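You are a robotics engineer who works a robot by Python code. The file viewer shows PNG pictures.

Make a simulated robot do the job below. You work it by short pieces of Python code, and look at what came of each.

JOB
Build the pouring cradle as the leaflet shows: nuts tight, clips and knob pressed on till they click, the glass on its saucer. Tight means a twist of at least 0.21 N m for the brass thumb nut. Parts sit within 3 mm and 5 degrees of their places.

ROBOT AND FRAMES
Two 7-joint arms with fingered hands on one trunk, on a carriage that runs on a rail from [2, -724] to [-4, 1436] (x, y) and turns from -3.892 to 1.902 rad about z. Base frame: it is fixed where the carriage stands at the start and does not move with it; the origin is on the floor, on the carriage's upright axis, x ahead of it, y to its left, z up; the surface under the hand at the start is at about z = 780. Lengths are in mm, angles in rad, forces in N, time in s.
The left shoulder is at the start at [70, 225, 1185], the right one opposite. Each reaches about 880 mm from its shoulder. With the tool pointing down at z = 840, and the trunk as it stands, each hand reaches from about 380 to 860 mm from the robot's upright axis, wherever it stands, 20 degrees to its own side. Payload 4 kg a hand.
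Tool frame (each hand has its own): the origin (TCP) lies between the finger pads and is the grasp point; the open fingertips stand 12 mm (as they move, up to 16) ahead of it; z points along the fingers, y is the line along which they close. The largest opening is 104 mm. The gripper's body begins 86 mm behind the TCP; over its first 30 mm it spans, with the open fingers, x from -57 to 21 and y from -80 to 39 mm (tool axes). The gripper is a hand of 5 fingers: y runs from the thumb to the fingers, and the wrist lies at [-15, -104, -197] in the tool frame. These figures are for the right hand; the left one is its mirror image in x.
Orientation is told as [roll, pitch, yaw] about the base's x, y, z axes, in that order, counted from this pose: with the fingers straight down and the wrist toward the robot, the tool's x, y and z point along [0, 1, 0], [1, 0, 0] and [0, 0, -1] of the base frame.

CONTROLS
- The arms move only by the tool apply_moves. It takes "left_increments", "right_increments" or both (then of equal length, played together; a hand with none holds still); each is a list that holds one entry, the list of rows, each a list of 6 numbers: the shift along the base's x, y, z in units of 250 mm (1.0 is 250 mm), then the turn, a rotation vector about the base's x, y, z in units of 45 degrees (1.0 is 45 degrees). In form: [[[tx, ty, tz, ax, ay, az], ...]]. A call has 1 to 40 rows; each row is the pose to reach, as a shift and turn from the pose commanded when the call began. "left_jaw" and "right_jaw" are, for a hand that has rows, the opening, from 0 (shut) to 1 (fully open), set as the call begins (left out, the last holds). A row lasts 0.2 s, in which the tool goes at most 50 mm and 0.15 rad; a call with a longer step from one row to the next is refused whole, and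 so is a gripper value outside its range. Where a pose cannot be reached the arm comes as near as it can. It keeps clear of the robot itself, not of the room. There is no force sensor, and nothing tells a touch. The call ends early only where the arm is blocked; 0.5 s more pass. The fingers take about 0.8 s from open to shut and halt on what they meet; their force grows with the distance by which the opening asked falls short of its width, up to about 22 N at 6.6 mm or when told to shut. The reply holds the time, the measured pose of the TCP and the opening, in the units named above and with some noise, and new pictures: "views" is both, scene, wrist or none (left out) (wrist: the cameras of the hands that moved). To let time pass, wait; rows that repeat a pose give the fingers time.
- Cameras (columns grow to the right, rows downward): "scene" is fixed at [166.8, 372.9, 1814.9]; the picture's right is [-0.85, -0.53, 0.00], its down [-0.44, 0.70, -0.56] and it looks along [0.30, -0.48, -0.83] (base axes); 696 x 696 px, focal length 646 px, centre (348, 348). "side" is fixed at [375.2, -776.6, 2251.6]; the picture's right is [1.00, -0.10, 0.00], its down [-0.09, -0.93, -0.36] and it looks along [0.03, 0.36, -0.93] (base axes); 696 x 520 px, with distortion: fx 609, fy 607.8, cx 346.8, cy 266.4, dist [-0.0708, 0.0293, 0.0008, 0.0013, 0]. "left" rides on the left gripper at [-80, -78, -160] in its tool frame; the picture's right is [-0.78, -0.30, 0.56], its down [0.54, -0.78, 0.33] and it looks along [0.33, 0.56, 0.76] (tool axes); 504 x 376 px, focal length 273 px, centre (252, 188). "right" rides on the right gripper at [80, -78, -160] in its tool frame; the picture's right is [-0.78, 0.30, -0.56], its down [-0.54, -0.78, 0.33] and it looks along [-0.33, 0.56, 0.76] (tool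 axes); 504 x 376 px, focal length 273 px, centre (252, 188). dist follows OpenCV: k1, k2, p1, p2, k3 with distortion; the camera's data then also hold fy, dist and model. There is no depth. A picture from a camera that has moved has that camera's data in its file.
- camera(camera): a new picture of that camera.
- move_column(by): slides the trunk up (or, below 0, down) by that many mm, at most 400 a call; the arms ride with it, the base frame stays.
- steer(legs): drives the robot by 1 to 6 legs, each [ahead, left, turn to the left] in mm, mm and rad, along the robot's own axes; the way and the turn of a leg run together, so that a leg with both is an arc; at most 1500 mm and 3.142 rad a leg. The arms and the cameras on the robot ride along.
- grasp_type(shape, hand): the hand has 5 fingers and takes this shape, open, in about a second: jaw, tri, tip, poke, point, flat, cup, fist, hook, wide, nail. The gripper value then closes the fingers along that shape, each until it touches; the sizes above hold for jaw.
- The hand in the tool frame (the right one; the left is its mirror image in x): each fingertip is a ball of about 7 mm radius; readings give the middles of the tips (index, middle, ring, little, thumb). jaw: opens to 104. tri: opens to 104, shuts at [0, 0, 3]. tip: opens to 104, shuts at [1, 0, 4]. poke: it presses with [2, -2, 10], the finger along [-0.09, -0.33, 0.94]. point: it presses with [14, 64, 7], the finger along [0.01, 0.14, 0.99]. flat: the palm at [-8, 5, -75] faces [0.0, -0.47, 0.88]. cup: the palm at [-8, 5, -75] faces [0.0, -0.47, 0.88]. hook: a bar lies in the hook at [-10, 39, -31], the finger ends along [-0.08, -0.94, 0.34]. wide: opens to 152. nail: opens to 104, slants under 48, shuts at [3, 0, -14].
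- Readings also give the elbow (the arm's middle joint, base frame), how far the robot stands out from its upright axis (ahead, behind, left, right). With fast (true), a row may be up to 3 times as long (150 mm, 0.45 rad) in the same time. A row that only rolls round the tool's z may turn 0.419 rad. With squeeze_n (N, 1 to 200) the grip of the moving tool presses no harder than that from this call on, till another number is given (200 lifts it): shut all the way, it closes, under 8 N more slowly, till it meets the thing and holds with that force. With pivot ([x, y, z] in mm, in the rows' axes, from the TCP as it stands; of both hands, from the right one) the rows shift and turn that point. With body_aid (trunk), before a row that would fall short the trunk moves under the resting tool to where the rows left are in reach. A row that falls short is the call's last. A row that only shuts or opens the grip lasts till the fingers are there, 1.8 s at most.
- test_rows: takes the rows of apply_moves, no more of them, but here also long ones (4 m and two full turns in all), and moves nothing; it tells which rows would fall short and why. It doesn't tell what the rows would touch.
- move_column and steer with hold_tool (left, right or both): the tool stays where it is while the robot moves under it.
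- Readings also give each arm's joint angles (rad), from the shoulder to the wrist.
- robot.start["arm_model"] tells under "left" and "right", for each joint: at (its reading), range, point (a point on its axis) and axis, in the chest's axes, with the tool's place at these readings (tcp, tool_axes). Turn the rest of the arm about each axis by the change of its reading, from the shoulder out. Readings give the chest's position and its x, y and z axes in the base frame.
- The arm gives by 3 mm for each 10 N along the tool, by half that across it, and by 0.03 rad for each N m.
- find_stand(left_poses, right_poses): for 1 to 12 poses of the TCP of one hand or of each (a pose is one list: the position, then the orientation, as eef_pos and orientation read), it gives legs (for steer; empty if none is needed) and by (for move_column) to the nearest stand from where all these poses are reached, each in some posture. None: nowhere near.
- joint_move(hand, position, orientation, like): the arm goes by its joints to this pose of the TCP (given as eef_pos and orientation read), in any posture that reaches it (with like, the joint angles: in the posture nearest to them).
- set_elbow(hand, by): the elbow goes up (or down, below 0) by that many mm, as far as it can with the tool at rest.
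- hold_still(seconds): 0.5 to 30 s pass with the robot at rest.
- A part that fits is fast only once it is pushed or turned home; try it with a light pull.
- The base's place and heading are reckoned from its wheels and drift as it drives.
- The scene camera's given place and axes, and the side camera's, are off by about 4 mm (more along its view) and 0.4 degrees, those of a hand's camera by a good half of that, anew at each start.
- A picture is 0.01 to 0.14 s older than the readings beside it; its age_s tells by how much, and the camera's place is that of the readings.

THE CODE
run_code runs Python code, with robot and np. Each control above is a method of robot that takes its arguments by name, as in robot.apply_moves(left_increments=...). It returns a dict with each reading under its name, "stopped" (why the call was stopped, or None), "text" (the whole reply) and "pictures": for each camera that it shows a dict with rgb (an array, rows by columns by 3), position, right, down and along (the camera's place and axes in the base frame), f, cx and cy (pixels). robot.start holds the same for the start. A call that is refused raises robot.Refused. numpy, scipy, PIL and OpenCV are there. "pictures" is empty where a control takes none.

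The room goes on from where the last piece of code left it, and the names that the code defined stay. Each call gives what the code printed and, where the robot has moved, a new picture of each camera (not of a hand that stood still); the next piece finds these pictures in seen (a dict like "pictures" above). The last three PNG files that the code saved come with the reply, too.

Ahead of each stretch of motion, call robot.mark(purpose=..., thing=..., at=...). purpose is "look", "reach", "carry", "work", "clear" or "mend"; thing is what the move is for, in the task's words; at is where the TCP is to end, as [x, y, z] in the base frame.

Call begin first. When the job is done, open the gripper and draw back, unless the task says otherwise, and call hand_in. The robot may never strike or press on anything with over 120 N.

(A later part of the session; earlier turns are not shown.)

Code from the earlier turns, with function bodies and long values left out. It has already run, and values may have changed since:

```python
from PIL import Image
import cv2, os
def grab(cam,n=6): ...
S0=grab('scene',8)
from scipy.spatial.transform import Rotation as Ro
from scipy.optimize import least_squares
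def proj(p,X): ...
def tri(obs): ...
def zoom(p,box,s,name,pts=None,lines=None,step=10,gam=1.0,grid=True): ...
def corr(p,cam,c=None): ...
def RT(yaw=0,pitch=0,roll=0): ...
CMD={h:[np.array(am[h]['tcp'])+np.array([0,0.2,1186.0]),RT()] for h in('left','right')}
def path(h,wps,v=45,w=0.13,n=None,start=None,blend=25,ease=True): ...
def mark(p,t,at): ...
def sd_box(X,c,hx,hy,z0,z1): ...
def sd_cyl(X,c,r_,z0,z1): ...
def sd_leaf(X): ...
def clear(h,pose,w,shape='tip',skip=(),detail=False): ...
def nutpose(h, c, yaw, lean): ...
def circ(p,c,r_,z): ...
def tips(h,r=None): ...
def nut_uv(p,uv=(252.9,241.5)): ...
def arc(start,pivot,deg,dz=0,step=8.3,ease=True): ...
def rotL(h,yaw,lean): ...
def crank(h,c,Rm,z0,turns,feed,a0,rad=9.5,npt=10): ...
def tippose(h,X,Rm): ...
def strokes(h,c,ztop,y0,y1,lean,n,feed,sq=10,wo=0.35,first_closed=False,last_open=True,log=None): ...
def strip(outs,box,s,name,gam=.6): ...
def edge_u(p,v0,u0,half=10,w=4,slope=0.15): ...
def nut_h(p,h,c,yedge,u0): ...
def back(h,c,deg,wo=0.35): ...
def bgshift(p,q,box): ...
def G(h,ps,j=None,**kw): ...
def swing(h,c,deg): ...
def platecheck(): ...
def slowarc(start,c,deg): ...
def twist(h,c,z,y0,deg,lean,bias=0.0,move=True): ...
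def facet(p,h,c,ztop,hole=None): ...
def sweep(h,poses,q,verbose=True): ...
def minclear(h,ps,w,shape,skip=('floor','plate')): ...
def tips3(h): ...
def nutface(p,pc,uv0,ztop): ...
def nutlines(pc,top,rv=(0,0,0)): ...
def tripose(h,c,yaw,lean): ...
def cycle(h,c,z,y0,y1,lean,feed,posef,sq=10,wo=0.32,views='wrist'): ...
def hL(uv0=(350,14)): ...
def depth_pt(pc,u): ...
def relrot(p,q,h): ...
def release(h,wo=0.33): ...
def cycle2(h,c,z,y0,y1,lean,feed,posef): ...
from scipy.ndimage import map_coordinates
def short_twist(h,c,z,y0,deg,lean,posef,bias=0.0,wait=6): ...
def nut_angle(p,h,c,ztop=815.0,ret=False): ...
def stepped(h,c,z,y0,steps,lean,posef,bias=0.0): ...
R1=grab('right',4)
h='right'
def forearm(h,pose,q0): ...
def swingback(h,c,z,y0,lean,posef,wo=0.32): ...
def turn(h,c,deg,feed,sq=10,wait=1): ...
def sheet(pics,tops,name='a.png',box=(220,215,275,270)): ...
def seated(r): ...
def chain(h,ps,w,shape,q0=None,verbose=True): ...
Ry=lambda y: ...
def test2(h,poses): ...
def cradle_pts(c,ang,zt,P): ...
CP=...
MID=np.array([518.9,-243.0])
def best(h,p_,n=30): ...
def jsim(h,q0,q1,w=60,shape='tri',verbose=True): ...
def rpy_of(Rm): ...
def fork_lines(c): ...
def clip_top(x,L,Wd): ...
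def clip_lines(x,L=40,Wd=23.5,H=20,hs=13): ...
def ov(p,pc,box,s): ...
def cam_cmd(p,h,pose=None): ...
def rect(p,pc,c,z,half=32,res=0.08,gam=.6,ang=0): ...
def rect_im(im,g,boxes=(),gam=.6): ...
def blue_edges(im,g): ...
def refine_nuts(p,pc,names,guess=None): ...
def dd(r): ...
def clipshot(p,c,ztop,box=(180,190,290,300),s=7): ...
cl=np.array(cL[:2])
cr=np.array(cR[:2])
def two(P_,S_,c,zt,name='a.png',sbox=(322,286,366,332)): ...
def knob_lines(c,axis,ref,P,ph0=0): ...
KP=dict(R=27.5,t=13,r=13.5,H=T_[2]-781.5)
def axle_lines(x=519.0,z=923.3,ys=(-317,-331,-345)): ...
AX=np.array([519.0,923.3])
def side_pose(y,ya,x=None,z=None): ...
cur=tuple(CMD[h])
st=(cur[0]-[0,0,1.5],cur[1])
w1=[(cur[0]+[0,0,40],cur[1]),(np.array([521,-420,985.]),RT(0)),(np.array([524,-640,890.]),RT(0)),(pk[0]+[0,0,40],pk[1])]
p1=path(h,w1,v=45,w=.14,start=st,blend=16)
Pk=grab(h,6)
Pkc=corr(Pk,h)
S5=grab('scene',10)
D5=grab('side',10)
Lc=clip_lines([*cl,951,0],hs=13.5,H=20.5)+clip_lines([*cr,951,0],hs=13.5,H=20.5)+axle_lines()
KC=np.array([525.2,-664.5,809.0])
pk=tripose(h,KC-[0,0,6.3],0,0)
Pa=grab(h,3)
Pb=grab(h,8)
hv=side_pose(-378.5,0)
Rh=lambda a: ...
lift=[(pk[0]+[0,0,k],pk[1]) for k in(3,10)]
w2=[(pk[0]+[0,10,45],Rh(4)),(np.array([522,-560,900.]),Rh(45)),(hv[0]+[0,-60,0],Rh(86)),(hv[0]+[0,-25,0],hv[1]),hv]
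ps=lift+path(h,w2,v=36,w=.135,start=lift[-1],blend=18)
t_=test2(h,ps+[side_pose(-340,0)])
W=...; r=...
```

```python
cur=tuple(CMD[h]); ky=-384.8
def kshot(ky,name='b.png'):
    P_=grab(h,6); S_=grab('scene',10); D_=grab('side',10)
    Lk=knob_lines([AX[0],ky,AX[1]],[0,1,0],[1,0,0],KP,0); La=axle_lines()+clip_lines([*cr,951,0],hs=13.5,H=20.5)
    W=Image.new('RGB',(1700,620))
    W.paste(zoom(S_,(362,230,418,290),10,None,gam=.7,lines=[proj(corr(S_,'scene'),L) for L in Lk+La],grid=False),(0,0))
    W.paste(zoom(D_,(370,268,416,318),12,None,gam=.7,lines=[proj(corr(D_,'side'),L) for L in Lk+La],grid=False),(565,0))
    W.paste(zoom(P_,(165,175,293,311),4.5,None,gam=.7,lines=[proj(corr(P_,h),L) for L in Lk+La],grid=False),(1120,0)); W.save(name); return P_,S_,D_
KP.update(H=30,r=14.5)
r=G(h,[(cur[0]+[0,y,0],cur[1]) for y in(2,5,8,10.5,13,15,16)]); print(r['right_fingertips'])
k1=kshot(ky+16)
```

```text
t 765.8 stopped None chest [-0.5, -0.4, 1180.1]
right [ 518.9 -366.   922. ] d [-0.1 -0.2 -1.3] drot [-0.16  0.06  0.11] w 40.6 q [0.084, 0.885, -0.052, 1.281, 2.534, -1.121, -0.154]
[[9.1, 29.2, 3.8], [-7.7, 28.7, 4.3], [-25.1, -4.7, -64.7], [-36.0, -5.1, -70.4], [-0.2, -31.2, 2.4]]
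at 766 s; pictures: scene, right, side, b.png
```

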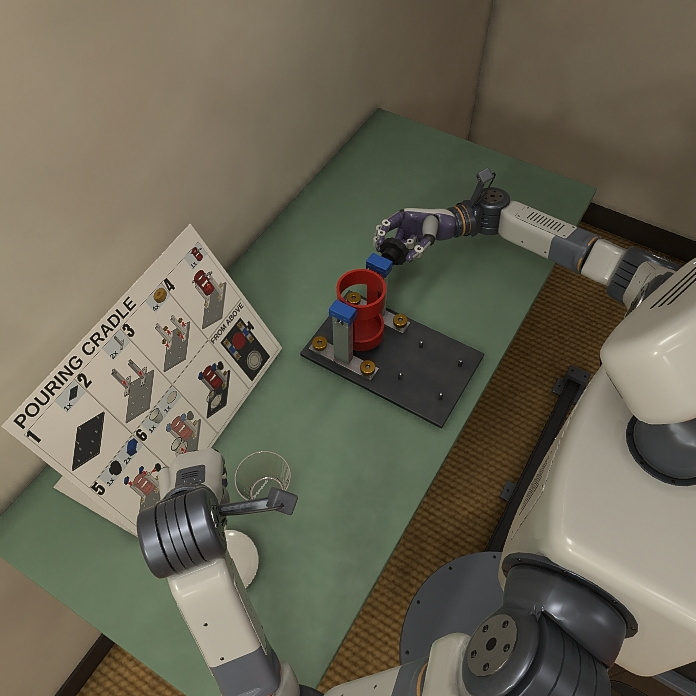

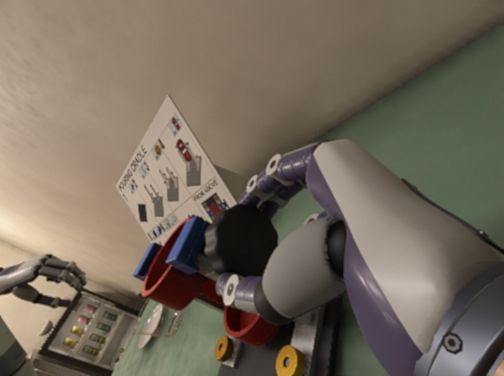

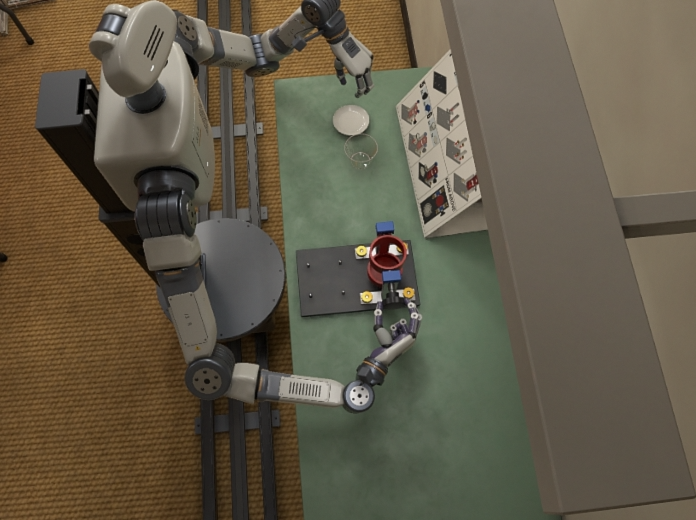

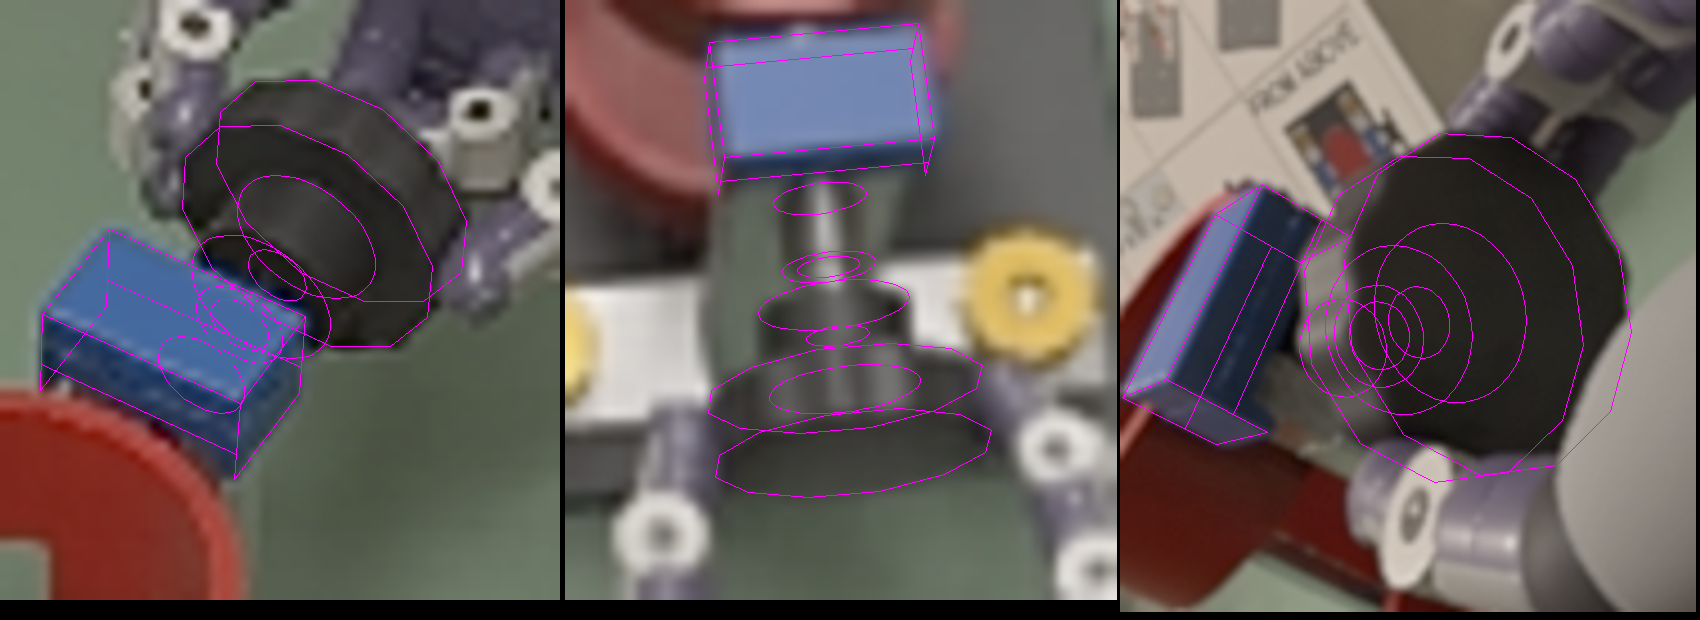

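```python
cur=tuple(CMD[h]); mark('work','black knob',cur[0]+[0,9,0])
r=G(h,[(cur[0]+[0,y,0],cur[1]) for y in(2,4.5,7,9.5,12,14)]); print(r['right_fingertips'],r['right_elbow'])
k2=kshot(-360.5)
```

```text
t 767.5 stopped None chest [1.0, -1.6, 1180.3]
right [ 518.  -356.8  924.1] d [-1.  -5.   0.8] drot [-0.05  0.11 -0.11] w 41.3 q [0.07, 0.838, 0.003, 1.316, 2.457, -1.115, -0.112]
[[9.1, 29.2, 3.8], [-7.7, 28.7, 4.3], [-25.1, -4.7, -64.7], [-36.0, -5.1, -70.4], [-0.2, -31.2, 2.4]] [104.2, -476.2, 952.8]
at 767 s; pictures: scene, right, side, b.png
```

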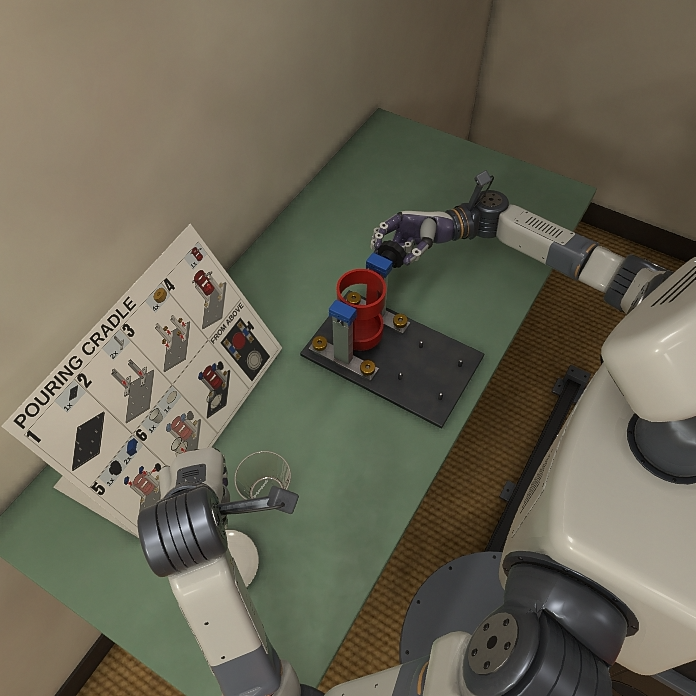

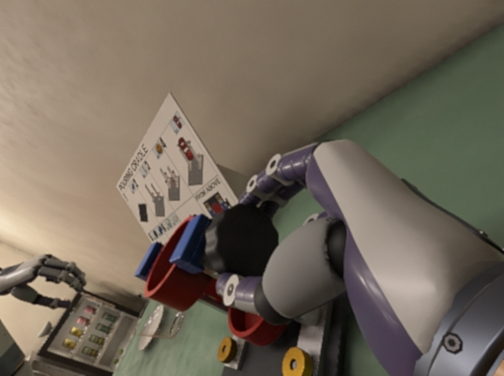

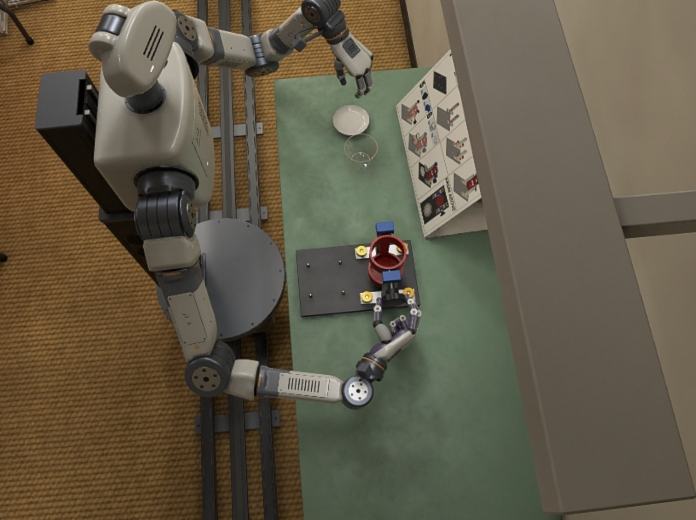

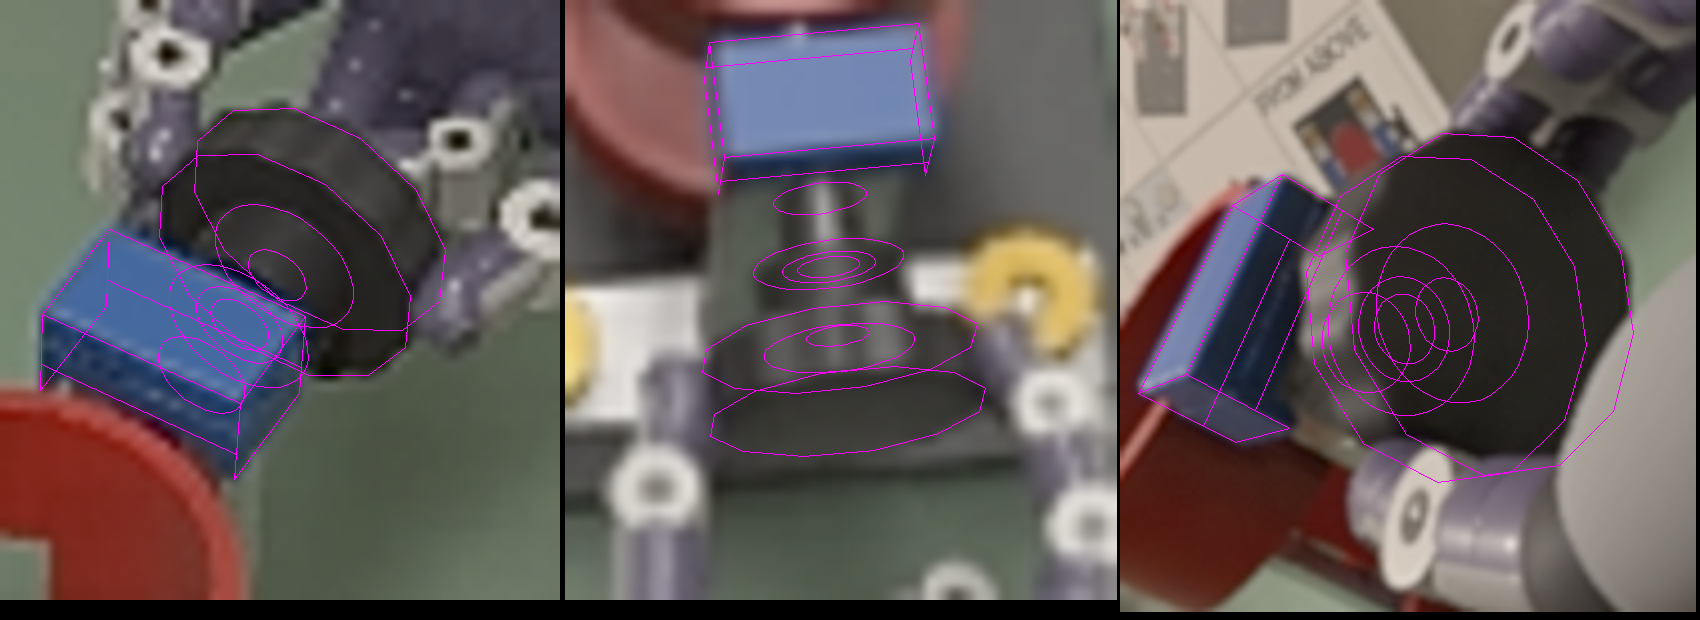

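```python
cur=tuple(CMD[h])
r=G(h,[(cur[0]+[0,y,0],cur[1]) for y in(2,4,5.5)]); print(r['right_fingertips'])
k3=kshot(-360.5)
def shift_of(a,b,box):
    A,B=[p['f32'][box[1]:box[3],box[0]:box[2]].mean(2).astype(np.float32) for p in(a,b)]
    w=np.eye(2,3,dtype=np.float32); cv2.findTransformECC(A,B,w,cv2.MOTION_TRANSLATION,(cv2.TERM_CRITERIA_EPS|cv2.TERM_CRITERIA_COUNT,100,1e-6),None,1); return w[:,2].round(2)
print('knob px',shift_of(k2[1],k3[1],(384,239,404,252)),'ring px',shift_of(k2[1],k3[1],(336,268,372,290)),'ring k1->k2',shift_of(k1[1],k2[1],(336,268,372,290)))
```

```text
t 768.3 stopped None chest [0.4, -3.4, 1179.3]
right [ 521.  -356.   922.5] d [ 2.  -9.7 -0.8] drot [ 0.01  0.11 -0.23] w 41.4 q [0.072, 0.834, 0.002, 1.319, 2.452, -1.11, -0.106]
[[9.1, 27.9, 4.7], [-7.7, 28.7, 4.3], [-25.1, -4.7, -64.7], [-36.0, -5.1, -70.4], [-0.2, -31.2, 2.4]]
knob px [-0.45 -0.07] ring px [-0.16 -0.04] ring k1->k2 [-0.06 -0.28]
at 768 s; pictures: scene, side, b.png
```

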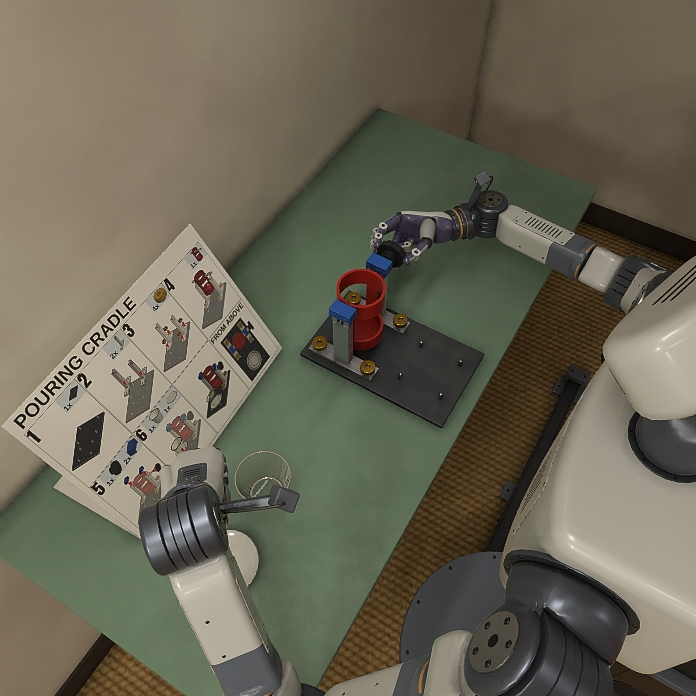

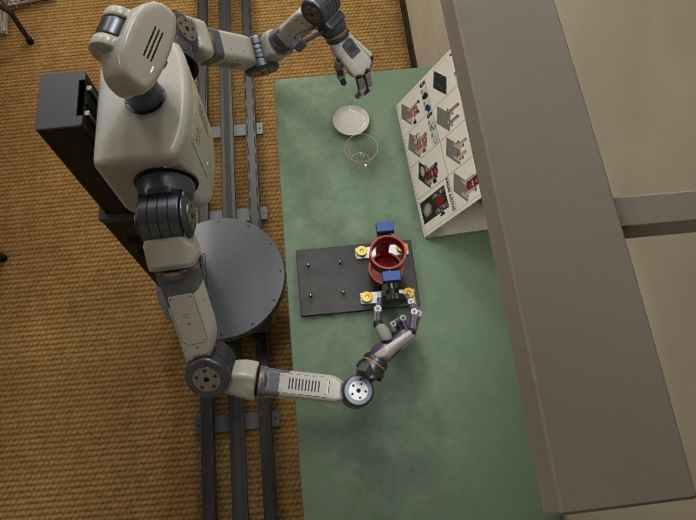

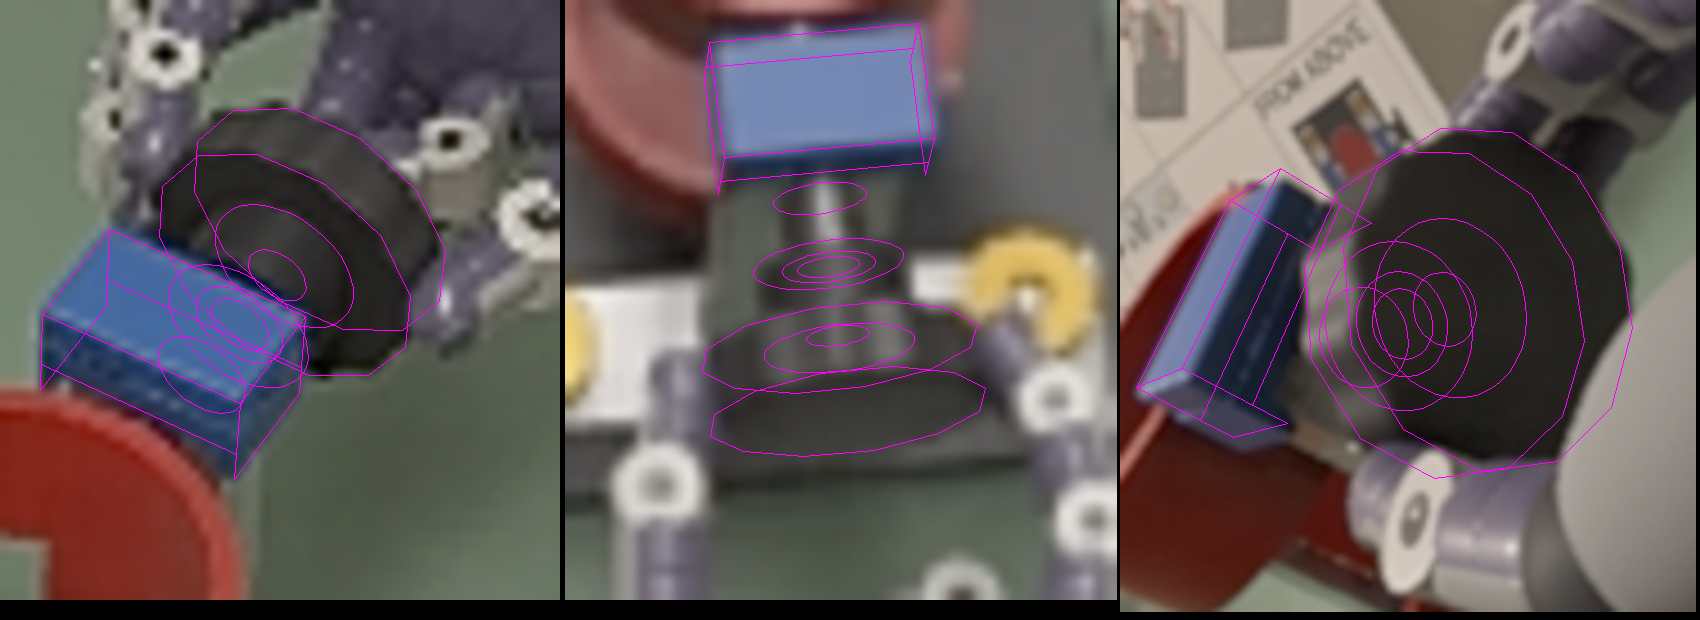

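```python
cur=tuple(CMD[h])
r=G(h,[(cur[0]+[0,-y,0],cur[1]) for y in(4,8,11,13.5,15.5)]); print(r['right_fingertips'],CMD[h][0])
k4=kshot(-360.5)
print('knob px',shift_of(k3[1],k4[1],(384,239,404,252)),'ring px',shift_of(k3[1],k4[1],(336,268,372,290)))
print('side: knob px',shift_of(k3[2],k4[2],(382,296,404,308)),'ring px',shift_of(k3[2],k4[2],(368,236,408,262)))
```

```text
t 769.5 stopped None chest [0.1, 0.3, 1179.1]
right [ 518.7 -358.9  923.5] d [-0.3  2.9  0.2] drot [-0.16 -0.06  0.11] w 40.9 q [0.077, 0.836, 0.007, 1.3, 2.454, -1.133, -0.112]
[[9.1, 27.9, 4.7], [-7.7, 28.7, 4.3], [-25.1, -4.7, -64.7], [-36.0, -5.1, -70.4], [-0.3, -31.4, 2.3]] [ 519.  -361.8  923.3]
knob px [ 0.36 -0.2 ] ring px [ 0.38 -0.47]
side: knob px [-0.5   0.54] ring px [0.17 0.25]
at 770 s; pictures: scene, left, side, b.png
```

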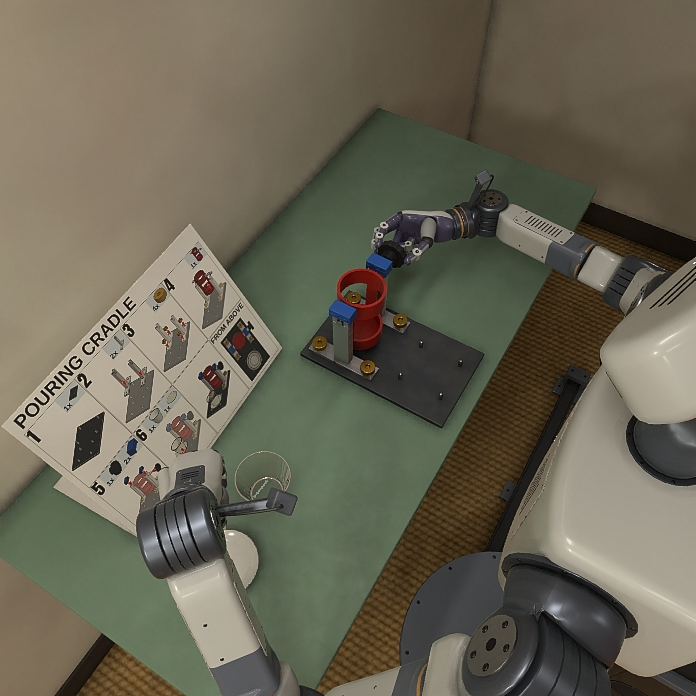

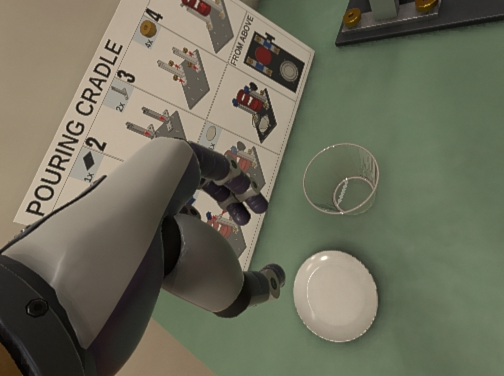

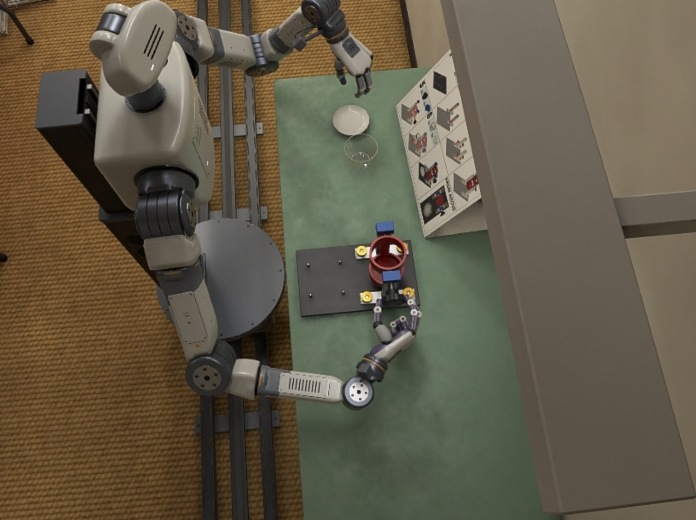

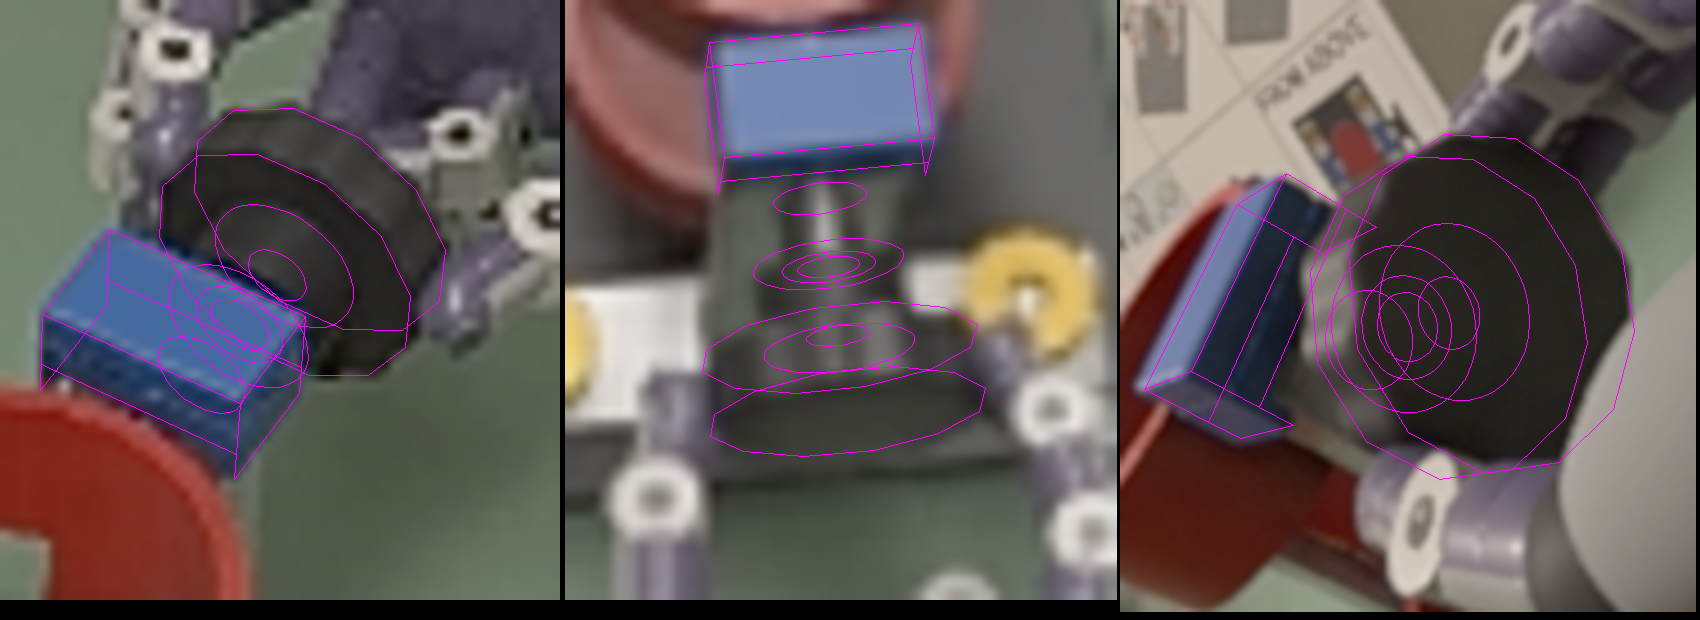

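```python
L1=grab('left',10); L1c=corr(L1,'left'); D6=grab('side',12); D6c=corr(D6,'side'); S6=grab('scene',12); S6c=corr(S6,'scene')
zoom(L1,(280,130,400,355),5,'a.png',gam=.8)
W=Image.new('RGB',(1500,900))
W.paste(zoom(D6,(322,96,392,176),11,None,gam=.8),(0,0)); W.paste(zoom(S0,(185,440,305,600),5.6,None,gam=.8),(790,0)); W.save('b.png')
W=Image.new('RGB',(1500,700))
W.paste(zoom(Pk,(355,0,425,60),11,None,gam=.7),(0,0)); W.paste(zoom(k4[0],(125,295,195,360),10,None,gam=.7),(790,0)); W.save('c.png')
```

```text
at 770 s; pictures: a.png, b.png, c.png
```

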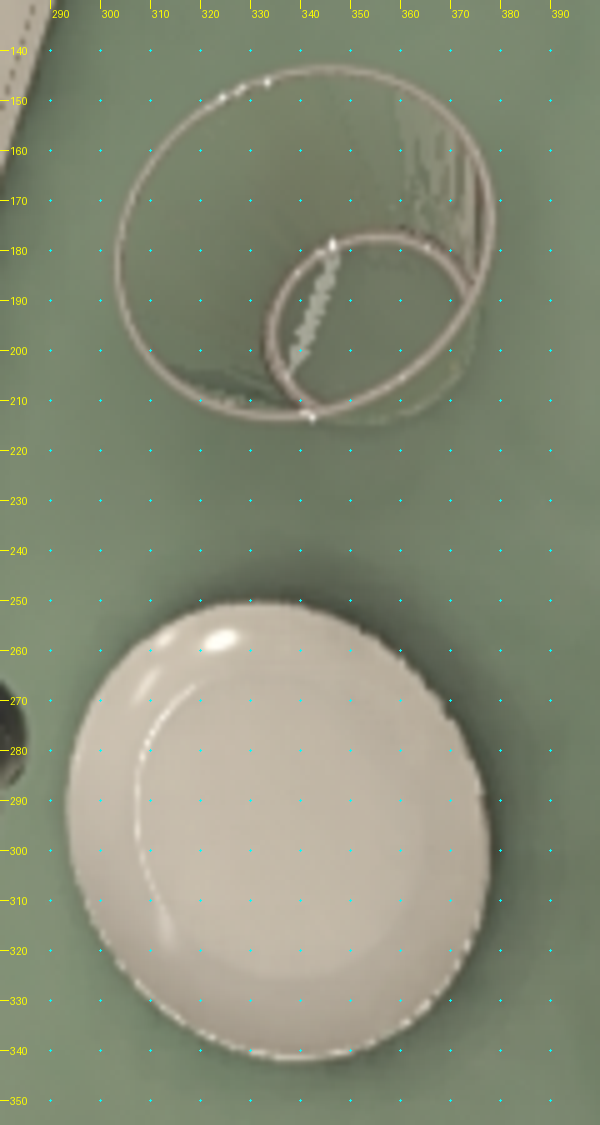

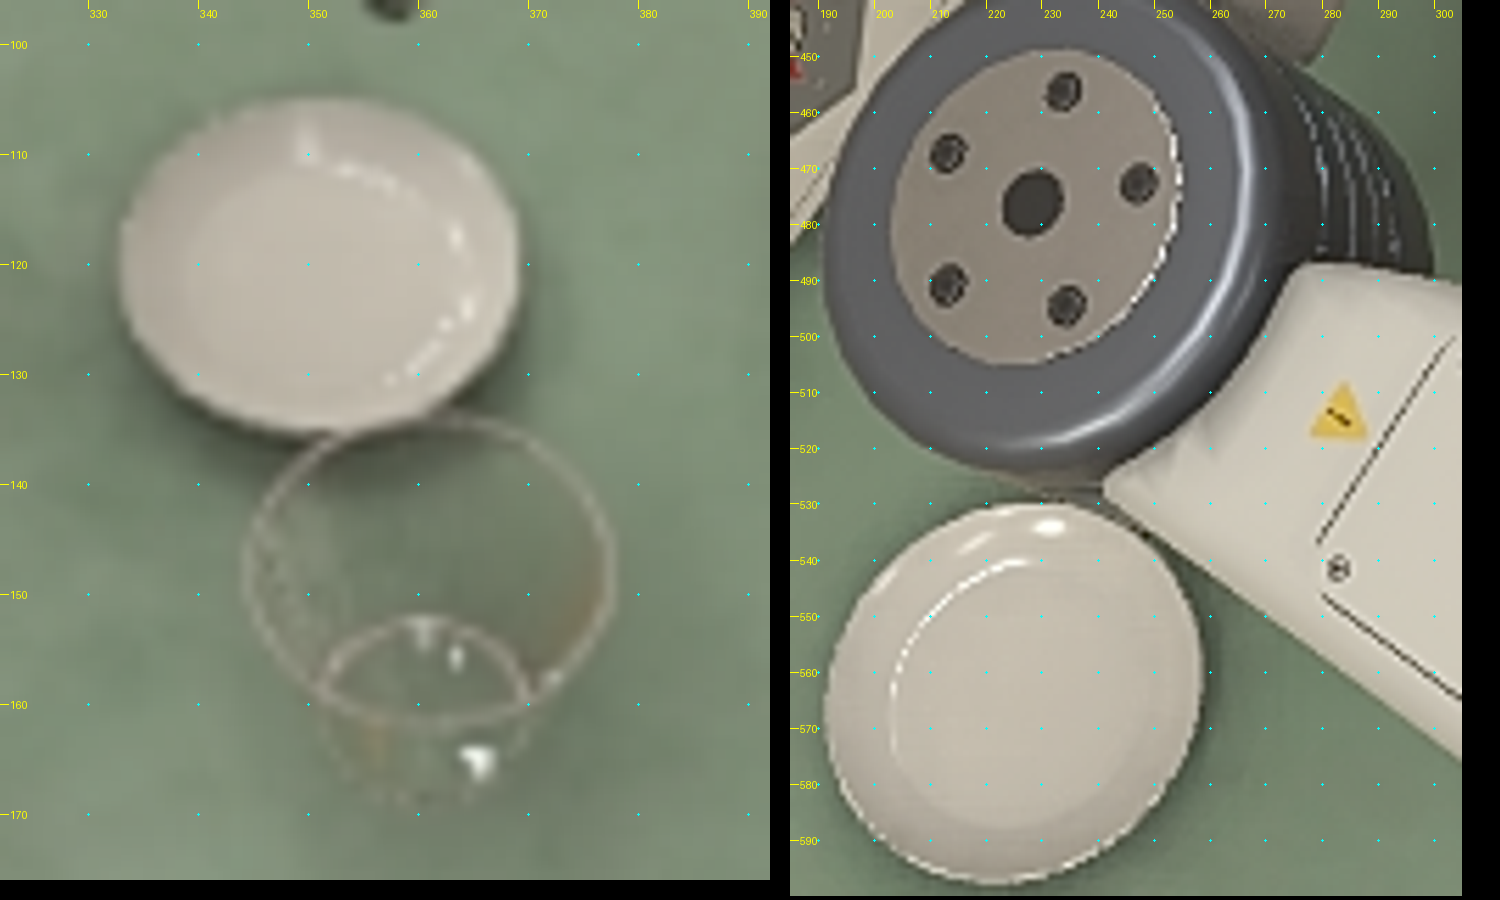

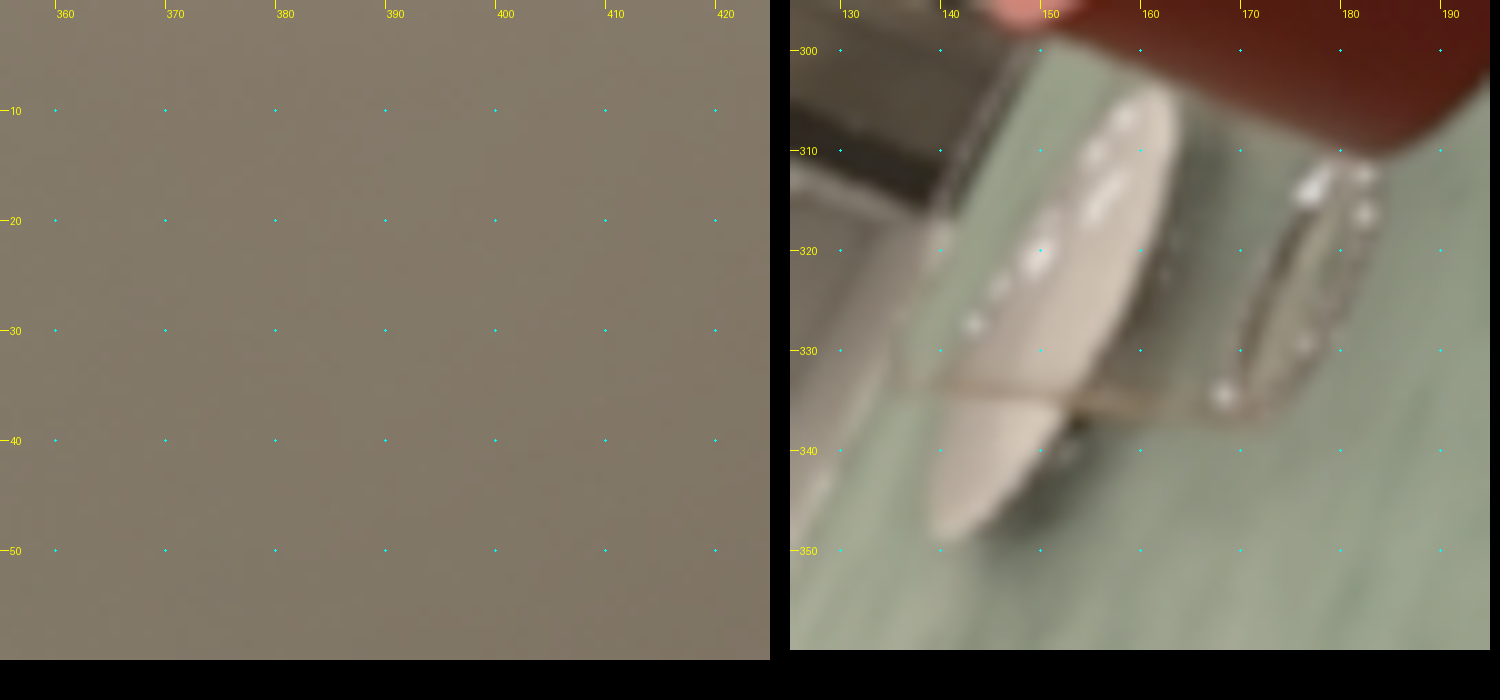

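```python
S0c=corr(S0,'scene')
def fit_circle(views,x0,mode,win=2.5,iters=4):
    x=np.array(x0,float); t=np.linspace(0,2*np.pi,90,endpoint=False)
    C=lambda x:np.c_[x[0]+x[3]*np.cos(t),x[1]+x[3]*np.sin(t),0*t+x[2]]
    for it in range(iters):
        obs=[]
        for p,pc in views:
            uv=proj(pc,C(x)); tg=np.roll(uv,-1,0)-np.roll(uv,1,0); n=np.c_[tg[:,1],-tg[:,0]]; n/=np.linalg.norm(n,axis=1)[:,None]
            n*=np.sign(((uv-uv.mean(0))*n).sum(1))[:,None]
            s=np.arange(-win,win+.01,.1); img=(p['f32'] if 'f32' in p else p['rgb'].astype(float)); ch=img[...,0]
            pr=map_coordinates(ch,[uv[:,1:2]+n[:,1:2]*s-.5,uv[:,0:1]+n[:,0:1]*s-.5],order=3)
            g=-np.gradient(pr,axis=1) if mode=='edge' else pr-0.5*(pr[:,:1]+pr[:,-1:])
            k=g.argmax(1); obs.append((pc,uv+n*s[k][:,None],n))
        f=lambda x:np.concatenate([((proj(pc,C(x))-e)*n).sum(1) for pc,e,n in obs])
        sol=least_squares(f,x,loss='cauchy',f_scale=.3); x=sol.x; win=max(1.5,win*.7)
    return x,np.median(np.abs(sol.fun))
SA,e=fit_circle([(L1,L1c),(D6,D6c),(S0,S0c)],[479,235,793,51],'edge',4); print('saucer',SA,e)
SA2,e=fit_circle([(D6,D6c),(S0,S0c)],SA,'edge',2); print('saucer fixed cams',SA2,e)
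g0,e=tri([(L1c,(341,178.3)),(D6c,(361,147.8)),(S6c,(263.5,477))]); print(g0,e)
GL,e=fit_circle([(L1,L1c),(D6,D6c),(S6,S6c)],[*g0,42],'ridge',3.5); print('glass',GL,e)
GB=lambda pc:[circ(pc,GL,GL[3],GL[2]),circ(pc,GL,27,781.5),circ(pc,SA,SA[3],SA[2]),circ(pc,SA,33,785)]
W=Image.new('RGB',(1700,1000))
W.paste(zoom(L1,(280,130,400,355),4.4,None,gam=.8,lines=GB(L1c),grid=False),(0,0)); W.paste(zoom(D6,(322,96,392,176),7,None,gam=.8,lines=GB(D6c),grid=False),(530,0))
W.paste(zoom(S6,(225,440,305,520),7,None,gam=.8,lines=GB(S6c),grid=False),(1030,0))
W.paste(zoom(k4[0],(125,295,195,360),6.5,None,gam=.7,lines=GB(corr(k4[0],'right'))+[circ(corr(k4[0],'right'),SA,33,781.5)],grid=False),(530,570))
W.paste(zoom(R1,(255,0,345,65),6.5,None,gam=.7,lines=GB(corr(R1,'right')),grid=False),(1030,570))
W.save('a.png')
```

```text
saucer [480.75 232.19 793.37  51.91] 0.2079536905595342
saucer fixed cams [480.41 232.63 793.46  51.91] 0.10242597261426684
[492.89 102.03 848.98] [array([-1.4, -0.2]), array([-0.5,  0.3]), array([0. , 0.2])]
glass [494.31 102.   850.52  43.34] 0.11141716704904941
at 770 s; pictures: a.png
```

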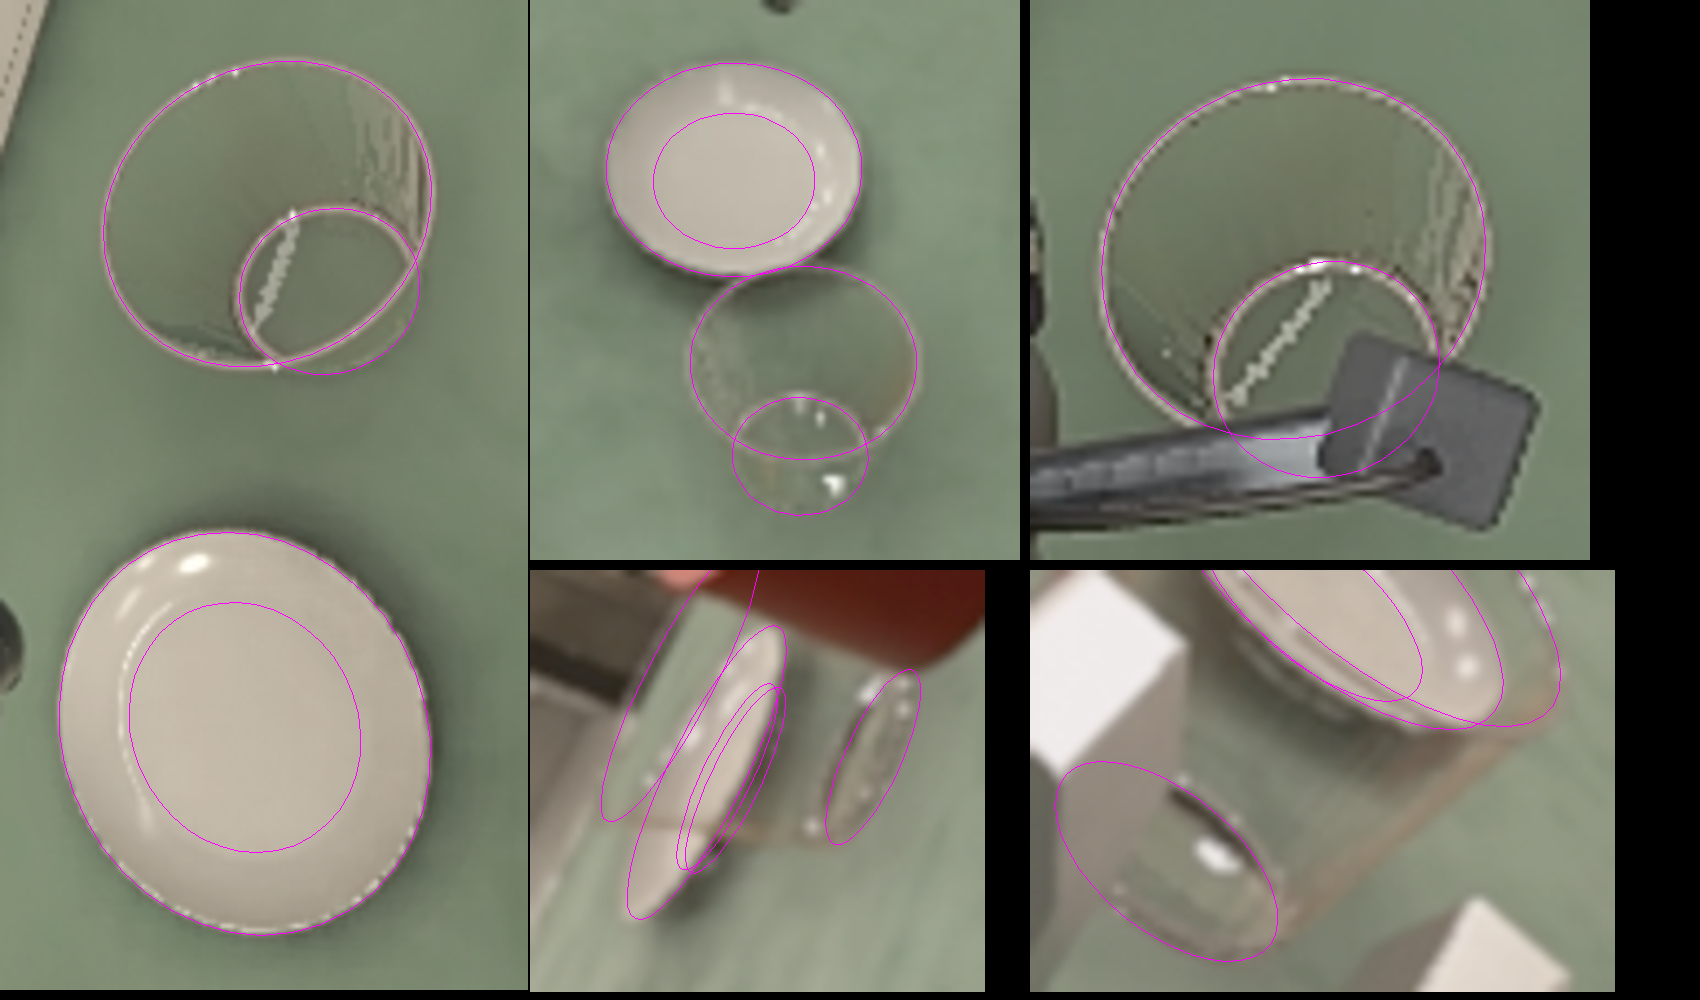

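```python
h='right'; cur=tuple(CMD[h]); st=(cur[0]+[0,3.5,0],cur[1])
endp=(np.array([505,-470,950.]),cur[1])
ps=path(h,[(st[0]+[0,-40,0],st[1]),endp],start=st,v=36); print(test2(h,[st]+ps)[:40])
mark('clear','black knob',endp[0])
r=G(h,[(cur[0]+[0,2,0],cur[1]),st,st],0.72,quiet=True); print(r['right_width'])
r=G(h,ps); print(r['right_elbow'])
S7=grab('scene',12); D7=grab('side',12); P7=grab(h,6)
Lk=knob_lines([AX[0],-361,AX[1]],[0,1,0],[1,0,0],KP,0); Lc=clip_lines([*cl,951,0],hs=13.5,H=20.5)+clip_lines([*cr,951,0],hs=13.5,H=20.5)+Lk+cradle_pts(MID,90,941.3,CP)[:5]
W=Image.new('RGB',(1400,940))
W.paste(zoom(S7,(315,232,415,365),7,None,gam=.8,lines=[proj(corr(S7,'scene'),L) for L in Lc],grid=False),(0,0))
W.paste(zoom(D7,(350,210,430,318),8.7,None,gam=.8,lines=[proj(corr(D7,'side'),L) for L in Lc],grid=False),(700,0)); W.save('b.png')
zoom(P7,(110,180,290,370),5.5,'a.png',gam=.7,lines=[proj(corr(P7,h),L) for L in Lc],grid=False)
```

```text
every row is in reach
right fingertips a
76.2
t 772.2 stopped None chest [1.0, 1.0, 1178.9]
right [ 505.1 -469.7  950.2] d [0.1 0.3 0.2] drot [-0.16 -0.17 -0.  ] w 75.6 q [0.215, 0.922, 0.079, 0.965, 2.454, -1.445, -0.113]
[132.4, -495.6, 985.7]
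at 772 s; pictures: scene, right, side, b.png, a.png
```

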